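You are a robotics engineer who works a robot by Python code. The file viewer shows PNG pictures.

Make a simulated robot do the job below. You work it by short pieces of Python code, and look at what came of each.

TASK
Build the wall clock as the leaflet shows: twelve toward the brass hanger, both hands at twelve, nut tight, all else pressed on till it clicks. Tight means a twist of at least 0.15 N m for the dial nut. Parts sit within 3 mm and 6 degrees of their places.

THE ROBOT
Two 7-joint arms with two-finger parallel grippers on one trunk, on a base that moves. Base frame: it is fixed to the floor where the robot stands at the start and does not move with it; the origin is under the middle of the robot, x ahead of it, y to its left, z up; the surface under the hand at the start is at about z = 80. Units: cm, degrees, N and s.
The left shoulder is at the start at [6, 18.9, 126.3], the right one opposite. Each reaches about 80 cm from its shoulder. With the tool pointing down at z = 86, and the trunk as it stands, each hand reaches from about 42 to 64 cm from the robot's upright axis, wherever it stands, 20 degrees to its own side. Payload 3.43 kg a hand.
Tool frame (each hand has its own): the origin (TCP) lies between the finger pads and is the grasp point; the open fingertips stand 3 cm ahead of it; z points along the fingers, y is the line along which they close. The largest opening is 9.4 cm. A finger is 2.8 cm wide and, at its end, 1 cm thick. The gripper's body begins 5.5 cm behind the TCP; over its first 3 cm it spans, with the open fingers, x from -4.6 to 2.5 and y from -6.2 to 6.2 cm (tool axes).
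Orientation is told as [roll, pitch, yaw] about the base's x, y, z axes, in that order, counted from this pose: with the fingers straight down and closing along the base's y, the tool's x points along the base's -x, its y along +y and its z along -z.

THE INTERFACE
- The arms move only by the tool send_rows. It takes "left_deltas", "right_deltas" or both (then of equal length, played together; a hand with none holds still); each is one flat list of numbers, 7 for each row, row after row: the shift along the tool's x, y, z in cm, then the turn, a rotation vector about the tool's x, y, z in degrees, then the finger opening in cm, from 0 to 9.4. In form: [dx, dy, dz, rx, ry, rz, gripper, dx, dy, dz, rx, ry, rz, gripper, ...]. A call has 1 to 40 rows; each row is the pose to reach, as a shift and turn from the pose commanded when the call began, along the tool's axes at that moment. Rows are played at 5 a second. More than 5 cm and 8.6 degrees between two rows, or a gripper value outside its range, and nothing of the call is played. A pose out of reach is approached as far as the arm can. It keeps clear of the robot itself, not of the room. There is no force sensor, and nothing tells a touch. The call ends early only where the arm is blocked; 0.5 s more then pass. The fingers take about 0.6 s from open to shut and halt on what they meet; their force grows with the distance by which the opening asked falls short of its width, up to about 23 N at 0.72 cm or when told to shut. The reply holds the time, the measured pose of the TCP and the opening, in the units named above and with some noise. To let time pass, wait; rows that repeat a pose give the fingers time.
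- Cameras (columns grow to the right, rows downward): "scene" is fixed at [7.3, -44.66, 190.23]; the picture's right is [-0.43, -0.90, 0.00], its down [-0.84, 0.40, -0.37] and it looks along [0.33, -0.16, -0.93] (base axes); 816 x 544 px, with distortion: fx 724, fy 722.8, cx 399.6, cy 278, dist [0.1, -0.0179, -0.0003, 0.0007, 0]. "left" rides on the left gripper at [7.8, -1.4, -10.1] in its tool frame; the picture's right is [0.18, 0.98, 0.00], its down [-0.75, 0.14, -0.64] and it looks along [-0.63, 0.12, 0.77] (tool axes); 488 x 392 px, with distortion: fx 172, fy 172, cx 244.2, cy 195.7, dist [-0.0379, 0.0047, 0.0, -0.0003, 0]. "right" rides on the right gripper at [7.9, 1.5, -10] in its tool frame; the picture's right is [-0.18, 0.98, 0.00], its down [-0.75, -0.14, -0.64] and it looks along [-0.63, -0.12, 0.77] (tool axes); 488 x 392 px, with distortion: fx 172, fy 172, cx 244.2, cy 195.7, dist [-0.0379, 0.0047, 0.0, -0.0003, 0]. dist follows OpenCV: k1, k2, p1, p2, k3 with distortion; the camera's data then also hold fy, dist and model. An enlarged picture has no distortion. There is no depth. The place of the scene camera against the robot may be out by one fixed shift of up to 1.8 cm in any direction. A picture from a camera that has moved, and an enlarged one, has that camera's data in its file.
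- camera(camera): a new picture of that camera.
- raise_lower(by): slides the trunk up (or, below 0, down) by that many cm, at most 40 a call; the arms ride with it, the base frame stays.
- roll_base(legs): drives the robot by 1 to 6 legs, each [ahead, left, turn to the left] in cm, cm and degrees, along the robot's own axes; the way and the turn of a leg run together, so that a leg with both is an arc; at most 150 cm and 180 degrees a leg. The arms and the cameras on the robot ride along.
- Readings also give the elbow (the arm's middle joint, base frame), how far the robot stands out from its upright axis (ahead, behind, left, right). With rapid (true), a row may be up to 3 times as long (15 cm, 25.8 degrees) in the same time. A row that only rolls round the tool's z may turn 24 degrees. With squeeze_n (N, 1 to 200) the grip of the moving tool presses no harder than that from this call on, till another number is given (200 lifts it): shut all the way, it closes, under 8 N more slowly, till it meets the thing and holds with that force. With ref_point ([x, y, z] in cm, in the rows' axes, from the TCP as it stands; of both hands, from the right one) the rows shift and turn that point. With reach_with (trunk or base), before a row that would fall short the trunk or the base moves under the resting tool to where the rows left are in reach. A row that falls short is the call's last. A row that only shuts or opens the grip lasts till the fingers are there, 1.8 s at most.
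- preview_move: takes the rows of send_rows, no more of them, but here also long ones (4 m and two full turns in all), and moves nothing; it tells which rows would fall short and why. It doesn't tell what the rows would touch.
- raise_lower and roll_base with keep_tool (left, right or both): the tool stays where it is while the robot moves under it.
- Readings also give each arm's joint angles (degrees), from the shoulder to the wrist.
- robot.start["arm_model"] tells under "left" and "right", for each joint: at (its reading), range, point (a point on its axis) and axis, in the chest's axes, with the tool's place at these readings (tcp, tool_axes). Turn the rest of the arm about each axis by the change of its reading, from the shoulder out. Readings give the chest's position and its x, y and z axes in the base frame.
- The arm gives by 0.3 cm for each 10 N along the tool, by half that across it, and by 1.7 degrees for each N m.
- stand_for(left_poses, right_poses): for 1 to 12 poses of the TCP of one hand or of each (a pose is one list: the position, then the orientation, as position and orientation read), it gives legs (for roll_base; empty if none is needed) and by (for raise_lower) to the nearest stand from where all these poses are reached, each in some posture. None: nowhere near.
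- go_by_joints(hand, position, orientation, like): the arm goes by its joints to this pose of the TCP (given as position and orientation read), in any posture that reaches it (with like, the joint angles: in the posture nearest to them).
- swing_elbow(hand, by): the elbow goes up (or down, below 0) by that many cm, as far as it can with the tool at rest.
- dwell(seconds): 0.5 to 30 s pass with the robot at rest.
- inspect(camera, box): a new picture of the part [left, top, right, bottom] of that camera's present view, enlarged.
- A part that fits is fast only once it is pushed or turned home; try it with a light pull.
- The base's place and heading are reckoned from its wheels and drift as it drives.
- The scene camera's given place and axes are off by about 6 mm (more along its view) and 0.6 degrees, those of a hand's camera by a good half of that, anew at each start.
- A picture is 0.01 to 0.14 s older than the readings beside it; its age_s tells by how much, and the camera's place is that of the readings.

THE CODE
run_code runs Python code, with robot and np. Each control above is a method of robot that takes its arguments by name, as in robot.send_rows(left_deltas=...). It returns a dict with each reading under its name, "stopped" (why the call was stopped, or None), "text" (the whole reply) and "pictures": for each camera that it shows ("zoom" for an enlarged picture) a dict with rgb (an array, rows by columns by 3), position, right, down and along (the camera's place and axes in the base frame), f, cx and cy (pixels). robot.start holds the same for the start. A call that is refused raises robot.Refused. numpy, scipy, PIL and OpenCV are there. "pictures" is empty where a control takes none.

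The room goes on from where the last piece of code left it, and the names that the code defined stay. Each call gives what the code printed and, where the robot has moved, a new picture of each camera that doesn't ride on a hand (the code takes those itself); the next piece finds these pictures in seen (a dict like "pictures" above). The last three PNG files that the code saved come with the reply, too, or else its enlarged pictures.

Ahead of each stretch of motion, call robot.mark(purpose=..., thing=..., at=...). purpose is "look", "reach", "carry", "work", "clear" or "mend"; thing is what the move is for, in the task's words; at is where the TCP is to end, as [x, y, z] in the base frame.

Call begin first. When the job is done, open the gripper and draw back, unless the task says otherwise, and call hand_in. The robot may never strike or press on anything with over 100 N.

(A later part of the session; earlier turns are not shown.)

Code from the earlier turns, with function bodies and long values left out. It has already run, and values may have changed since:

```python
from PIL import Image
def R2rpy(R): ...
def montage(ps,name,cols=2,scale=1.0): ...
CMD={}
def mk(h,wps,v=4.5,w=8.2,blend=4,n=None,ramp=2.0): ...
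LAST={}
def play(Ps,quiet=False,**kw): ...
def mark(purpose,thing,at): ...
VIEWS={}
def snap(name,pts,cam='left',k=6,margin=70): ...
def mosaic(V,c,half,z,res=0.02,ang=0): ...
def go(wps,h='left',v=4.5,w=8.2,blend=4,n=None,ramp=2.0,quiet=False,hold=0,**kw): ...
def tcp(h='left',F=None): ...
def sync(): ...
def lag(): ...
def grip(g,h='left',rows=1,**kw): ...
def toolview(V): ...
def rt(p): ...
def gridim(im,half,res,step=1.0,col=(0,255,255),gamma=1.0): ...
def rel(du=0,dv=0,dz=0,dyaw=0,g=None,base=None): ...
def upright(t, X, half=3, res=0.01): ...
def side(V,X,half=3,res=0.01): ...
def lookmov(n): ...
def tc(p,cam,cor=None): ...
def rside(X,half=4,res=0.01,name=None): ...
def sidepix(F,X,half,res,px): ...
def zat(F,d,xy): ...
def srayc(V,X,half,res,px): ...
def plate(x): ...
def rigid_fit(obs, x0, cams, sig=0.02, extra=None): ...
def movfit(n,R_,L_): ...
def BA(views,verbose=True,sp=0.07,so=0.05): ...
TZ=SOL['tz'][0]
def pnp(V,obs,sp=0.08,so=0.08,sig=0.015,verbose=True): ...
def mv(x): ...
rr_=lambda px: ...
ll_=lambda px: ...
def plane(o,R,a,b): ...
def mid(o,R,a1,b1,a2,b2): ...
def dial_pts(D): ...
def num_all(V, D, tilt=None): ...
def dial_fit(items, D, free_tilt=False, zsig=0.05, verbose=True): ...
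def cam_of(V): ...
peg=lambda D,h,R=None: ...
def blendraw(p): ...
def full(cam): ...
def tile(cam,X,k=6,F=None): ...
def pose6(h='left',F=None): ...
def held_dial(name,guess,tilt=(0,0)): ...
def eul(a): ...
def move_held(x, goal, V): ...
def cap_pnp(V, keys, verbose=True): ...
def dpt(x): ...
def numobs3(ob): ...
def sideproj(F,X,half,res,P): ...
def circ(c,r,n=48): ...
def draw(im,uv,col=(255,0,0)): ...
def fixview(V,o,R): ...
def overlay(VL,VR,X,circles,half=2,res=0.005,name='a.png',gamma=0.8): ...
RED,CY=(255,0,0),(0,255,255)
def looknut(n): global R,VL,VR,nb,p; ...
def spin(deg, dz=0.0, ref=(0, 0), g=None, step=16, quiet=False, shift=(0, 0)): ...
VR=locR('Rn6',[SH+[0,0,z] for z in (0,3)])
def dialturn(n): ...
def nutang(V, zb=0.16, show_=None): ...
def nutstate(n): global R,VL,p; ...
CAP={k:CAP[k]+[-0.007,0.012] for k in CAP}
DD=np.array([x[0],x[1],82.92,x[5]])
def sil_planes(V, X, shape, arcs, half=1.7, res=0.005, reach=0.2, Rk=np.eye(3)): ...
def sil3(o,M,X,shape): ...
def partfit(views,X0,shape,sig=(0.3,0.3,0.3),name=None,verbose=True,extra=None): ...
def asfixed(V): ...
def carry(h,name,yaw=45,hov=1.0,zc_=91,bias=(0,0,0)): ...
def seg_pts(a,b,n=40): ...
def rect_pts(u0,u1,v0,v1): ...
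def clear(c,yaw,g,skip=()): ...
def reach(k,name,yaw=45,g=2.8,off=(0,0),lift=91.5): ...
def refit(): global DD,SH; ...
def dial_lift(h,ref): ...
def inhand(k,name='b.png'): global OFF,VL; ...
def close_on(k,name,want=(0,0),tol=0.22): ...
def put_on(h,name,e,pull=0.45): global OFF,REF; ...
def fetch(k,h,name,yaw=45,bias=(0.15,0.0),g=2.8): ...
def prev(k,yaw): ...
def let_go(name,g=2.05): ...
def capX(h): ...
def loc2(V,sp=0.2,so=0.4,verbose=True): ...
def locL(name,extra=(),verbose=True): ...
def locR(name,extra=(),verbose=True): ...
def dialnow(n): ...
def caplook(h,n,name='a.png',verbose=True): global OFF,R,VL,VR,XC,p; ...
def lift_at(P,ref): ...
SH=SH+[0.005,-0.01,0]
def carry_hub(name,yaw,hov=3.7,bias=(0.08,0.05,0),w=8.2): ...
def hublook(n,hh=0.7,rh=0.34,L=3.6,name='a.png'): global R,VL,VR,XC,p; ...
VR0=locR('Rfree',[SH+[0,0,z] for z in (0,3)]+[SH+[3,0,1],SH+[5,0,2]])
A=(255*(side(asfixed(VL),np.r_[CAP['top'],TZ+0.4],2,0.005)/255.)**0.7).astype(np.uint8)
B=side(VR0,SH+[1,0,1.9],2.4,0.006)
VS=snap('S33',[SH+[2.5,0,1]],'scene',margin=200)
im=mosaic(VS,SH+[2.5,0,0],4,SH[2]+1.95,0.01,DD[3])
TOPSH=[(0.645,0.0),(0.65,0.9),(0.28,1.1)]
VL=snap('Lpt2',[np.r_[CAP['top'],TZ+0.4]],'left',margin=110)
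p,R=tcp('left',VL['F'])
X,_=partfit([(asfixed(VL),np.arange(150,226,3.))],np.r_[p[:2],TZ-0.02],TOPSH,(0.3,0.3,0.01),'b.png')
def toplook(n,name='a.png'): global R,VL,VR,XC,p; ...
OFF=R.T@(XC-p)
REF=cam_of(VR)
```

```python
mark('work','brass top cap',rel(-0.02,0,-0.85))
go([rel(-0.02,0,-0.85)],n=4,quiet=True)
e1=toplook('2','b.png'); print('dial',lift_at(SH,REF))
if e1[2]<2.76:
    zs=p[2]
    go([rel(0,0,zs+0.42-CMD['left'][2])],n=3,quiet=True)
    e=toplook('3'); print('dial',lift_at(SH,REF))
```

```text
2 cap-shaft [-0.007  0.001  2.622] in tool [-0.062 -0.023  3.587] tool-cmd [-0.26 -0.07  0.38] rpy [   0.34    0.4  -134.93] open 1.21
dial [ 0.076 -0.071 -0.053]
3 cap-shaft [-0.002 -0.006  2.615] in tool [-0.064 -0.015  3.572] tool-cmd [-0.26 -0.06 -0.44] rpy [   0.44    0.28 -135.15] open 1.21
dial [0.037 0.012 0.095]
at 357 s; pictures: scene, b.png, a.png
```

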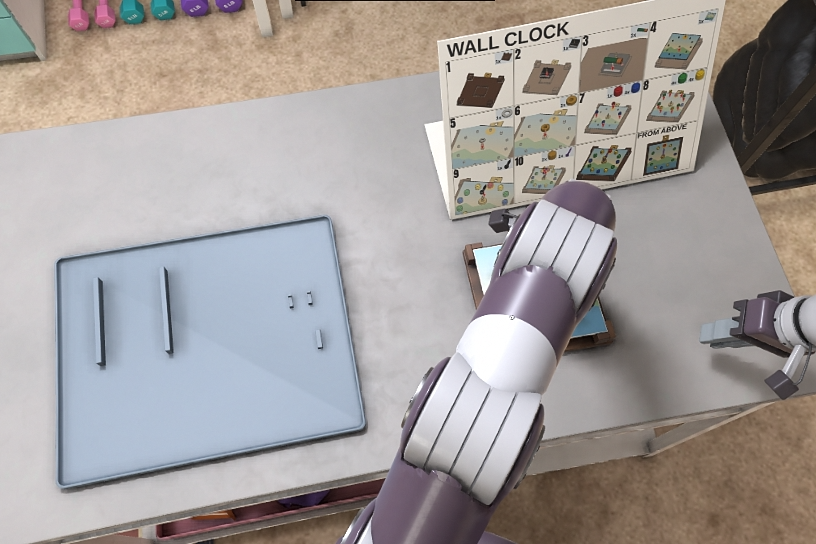

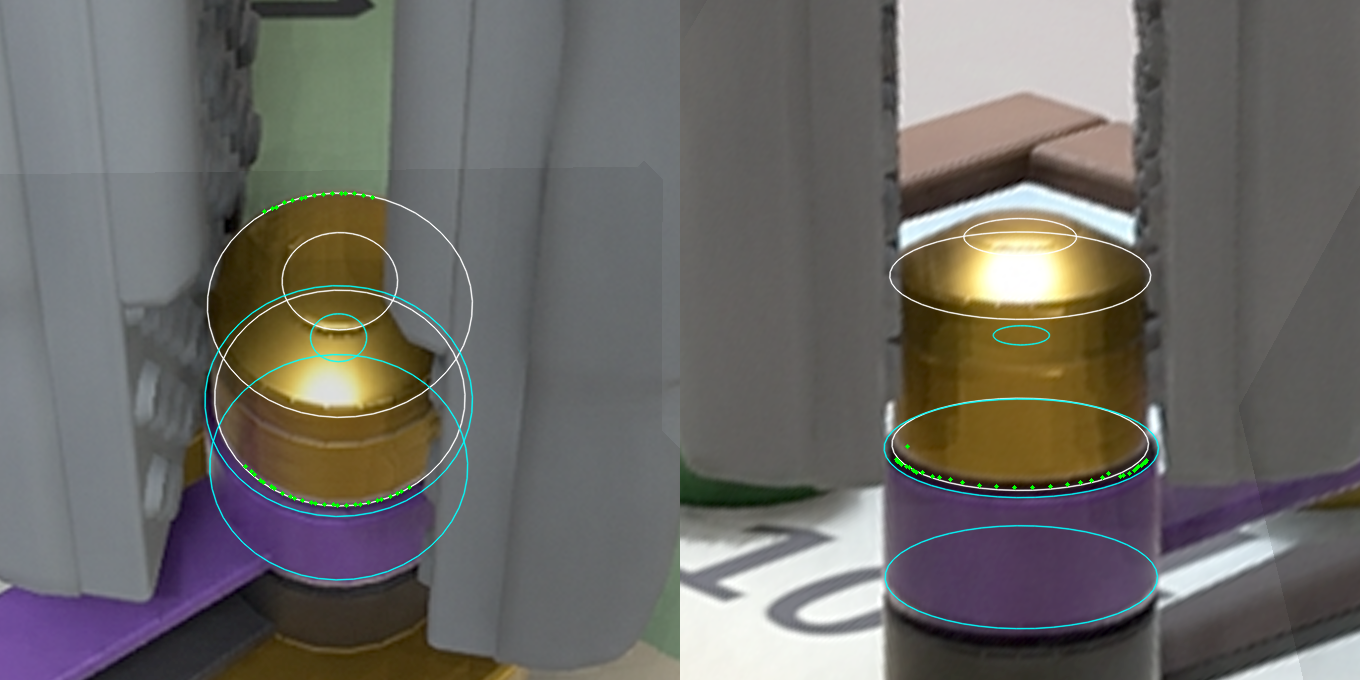

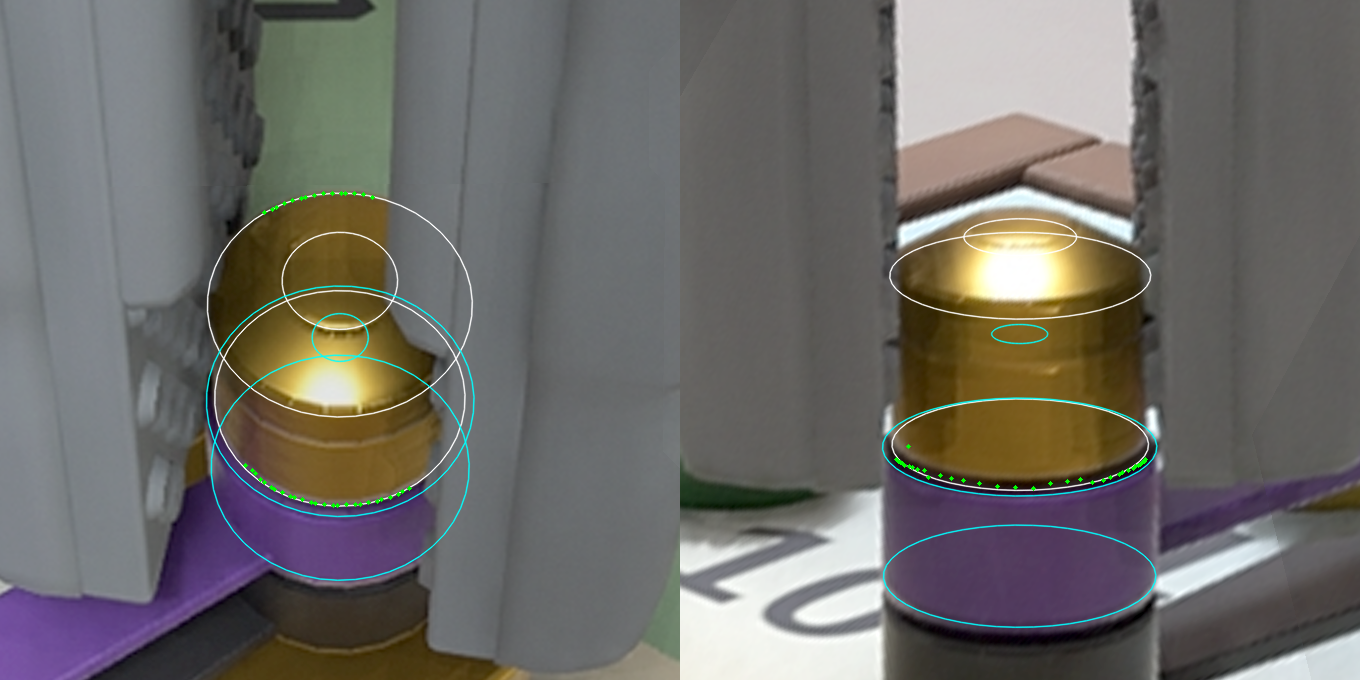

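```python
c=CMD['left']
mark('clear','brass top cap',[50,-42,98])
go([rel(0,0,-0.25)],n=1,quiet=True); grip(3.4,quiet=True)
P=mk('left',[np.r_[c[:2],95,0,0,c[5],4.5],np.r_[52,-42,98,0,0,-95,7.0]],blend=2.5)
Q=np.repeat(np.r_[CMD['right'],1.0][None],len(P),0); Q[:,6]=np.linspace(1.0,6.0,len(P)+1)[1:]
play({'left':P,'right':Q})
VS=refit()
VS=snap('Sfin',[DD[:3]+[a,b,0] for a in (-8,0,8,12) for b in (-8,0,8)],'scene',margin=110)
im=mosaic(VS,DD[:3]+[1,0,0],13,DD[2]+0.8,0.025,DD[3]); Image.fromarray(im).save('a.png')
VR=locR('Rfin',[SH+[0,0,z] for z in (1,3)]+[DD[:3]+[a,b,-1] for a in (-9,0,9) for b in (-9,0,9)])
Image.fromarray(side(VR,DD[:3],13,0.016)[400:1350]).save('b.png')
```

```text
left t 361.7 pos [ 51.72 -42.15  97.83] rpy [  0.4   0.1 -94.6] open 6.94 err [-0.28 -0.15 -0.17] q [ 44.  14.  42. 101.  -0.  22. -96.] 
right t 361.7 pos [ 40.48 -94.6   88.96] rpy [ 25.1  -4.  -26.4] open 6.03 err [-0.17  0.12  0.15] q [ -6.  68.  18.  52.  34.  49. -35.] 
dial moved [ 0.06 -0.02  0.    0.21] 9
 loc2 right shift [-0.4   0.26  0.06] turn [-0.34  0.14  0.12] numerals 1 inliers {12: 27, 1: 11, 2: 22, 3: 24, 6: 29, 7: 24, 8: 20, 9: 23, 10: 21, 11: 13, 4: 36, 5: 35}
at 362 s; pictures: scene, a.png, b.png
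```

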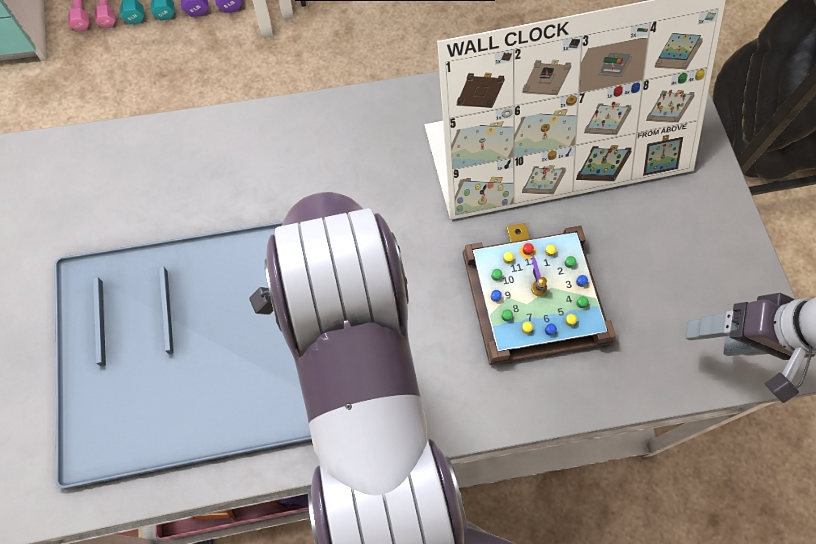

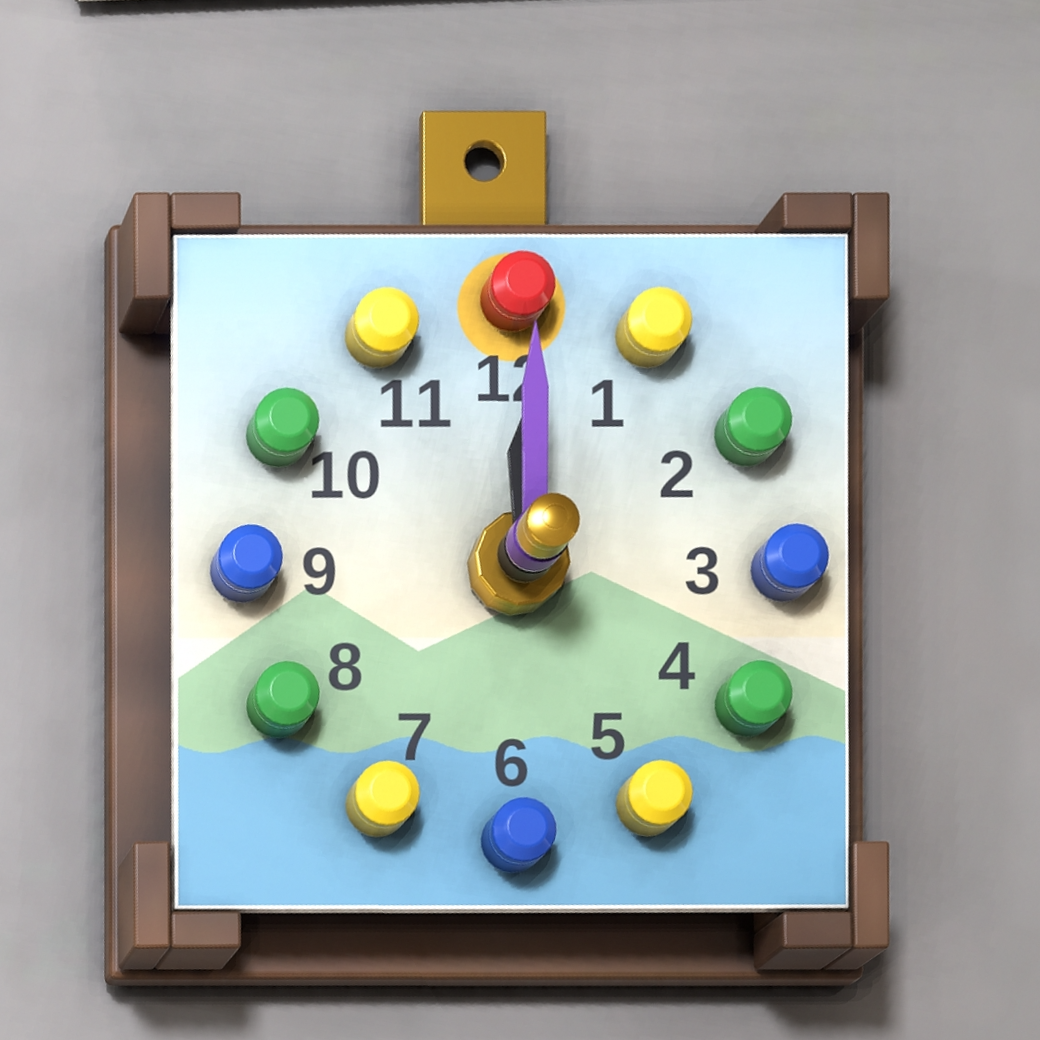

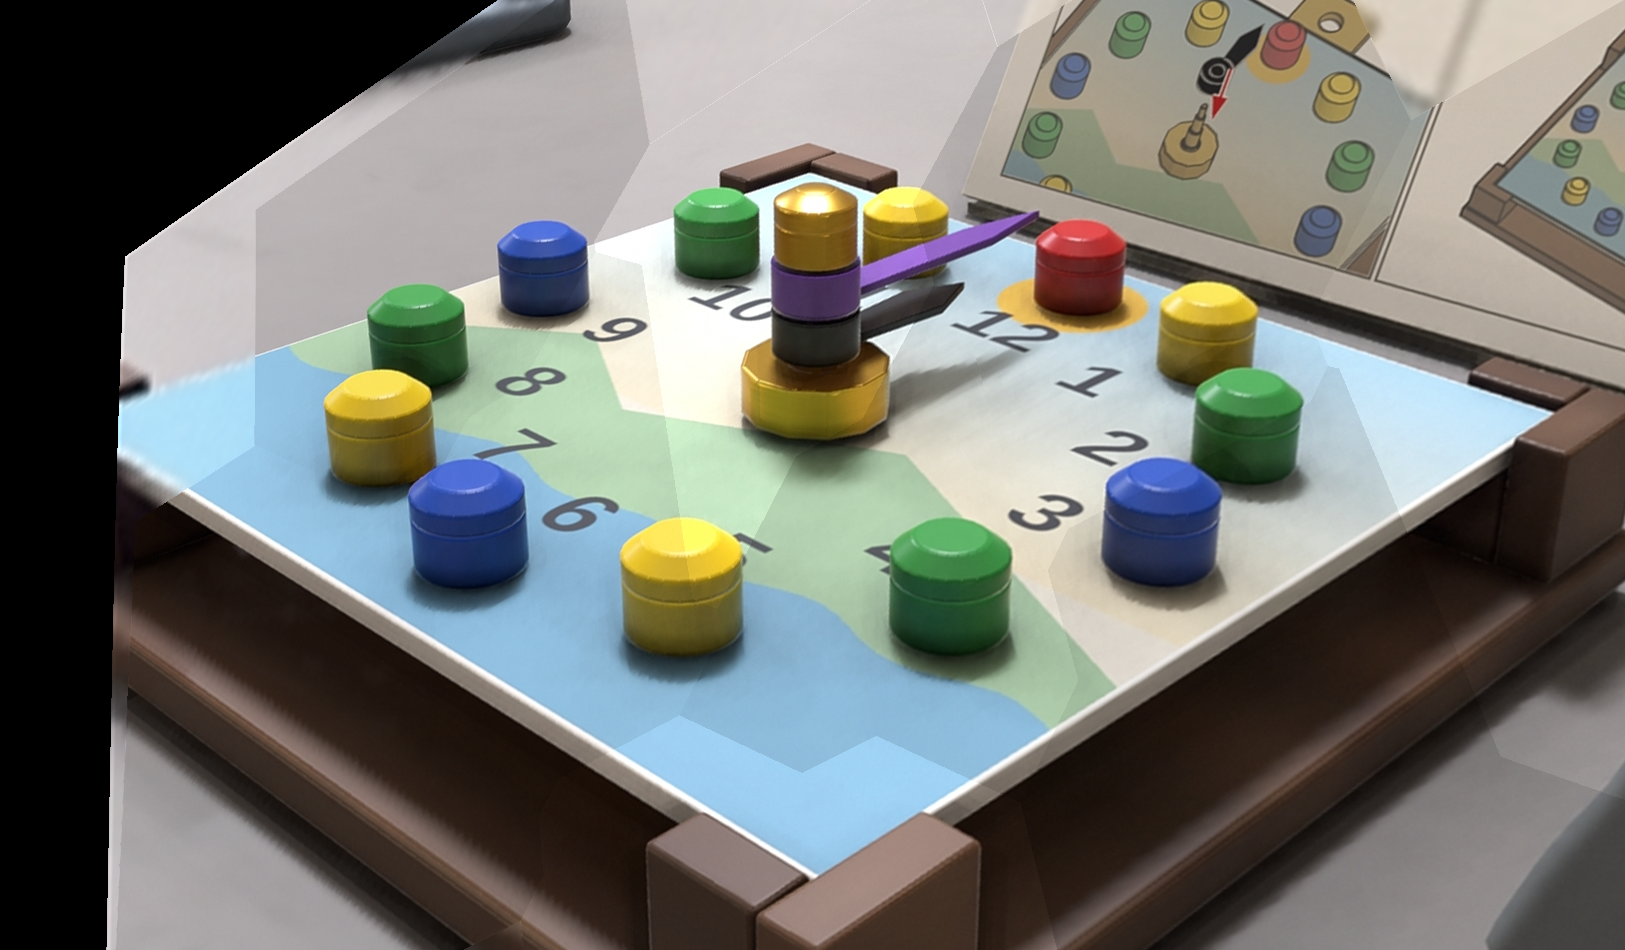

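```python
VS=snap('Sfin2',dial_pts(DD)+[SH],'scene',margin=75); ob=num_all(VS,DD); o,Rc=cam_of(VS)
x=dial_fit([(o,Rc,ob)],DD,free_tilt=True,zsig=1.0)
V0=VIEWS['S21']; D0=np.array([54.146,-72.362,82.92,-1.518]); o0,R0_=cam_of(V0); x0=dial_fit([(o0,R0_,num_all(V0,D0))],D0,free_tilt=True,zsig=1.0)
montage([mosaic(V0,D0[:2],1.8,D0[2]+0.9,0.005,D0[3]),mosaic(VS,DD[:2],1.8,DD[2]+0.9,0.005,DD[3])],'a.png')
```

```text
dial [ 54.195 -72.426  83.142  -0.004   0.105  -1.095] rms 0.0022 n [9]
dial [ 54.1   -72.323  83.066   0.002   0.113  -1.528] rms 0.0023 n [12]
at 362 s; pictures: a.png
```

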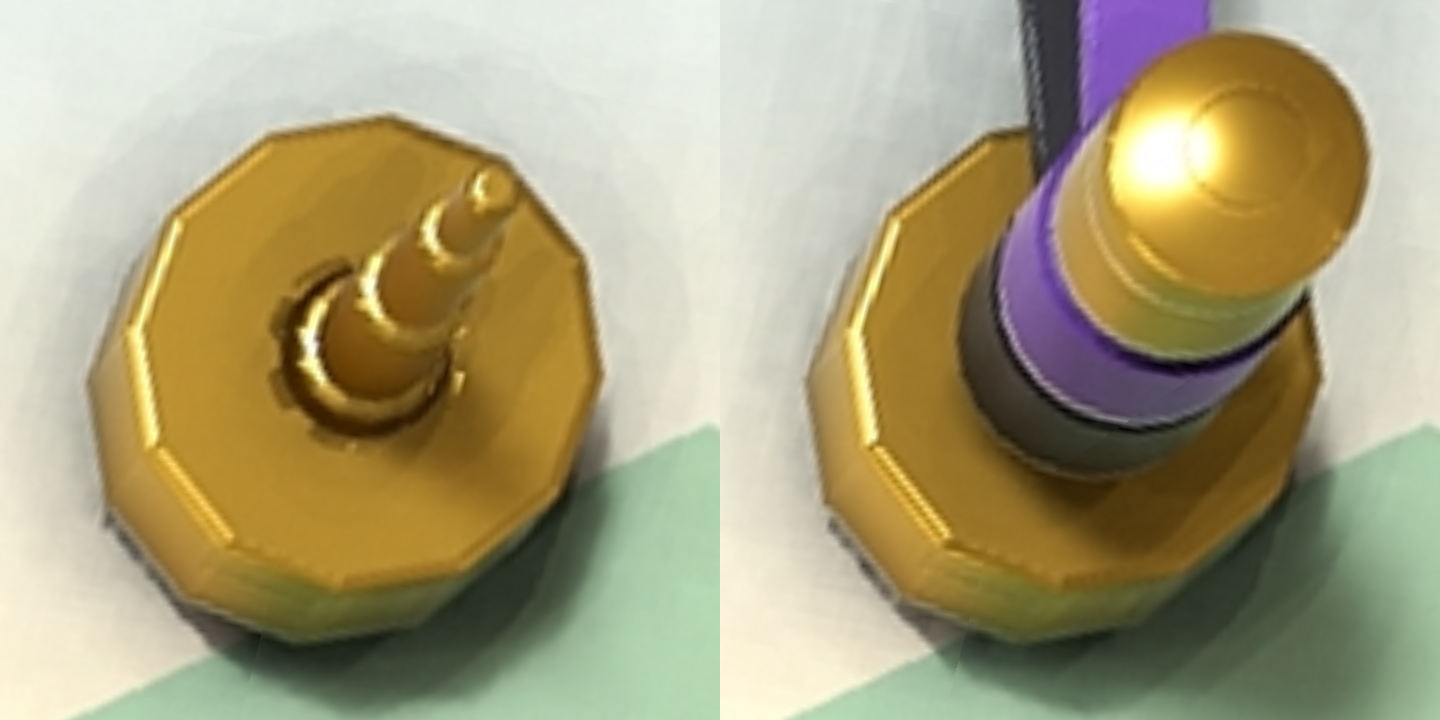

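Request:
hand_in()

```text
Handed in.
```

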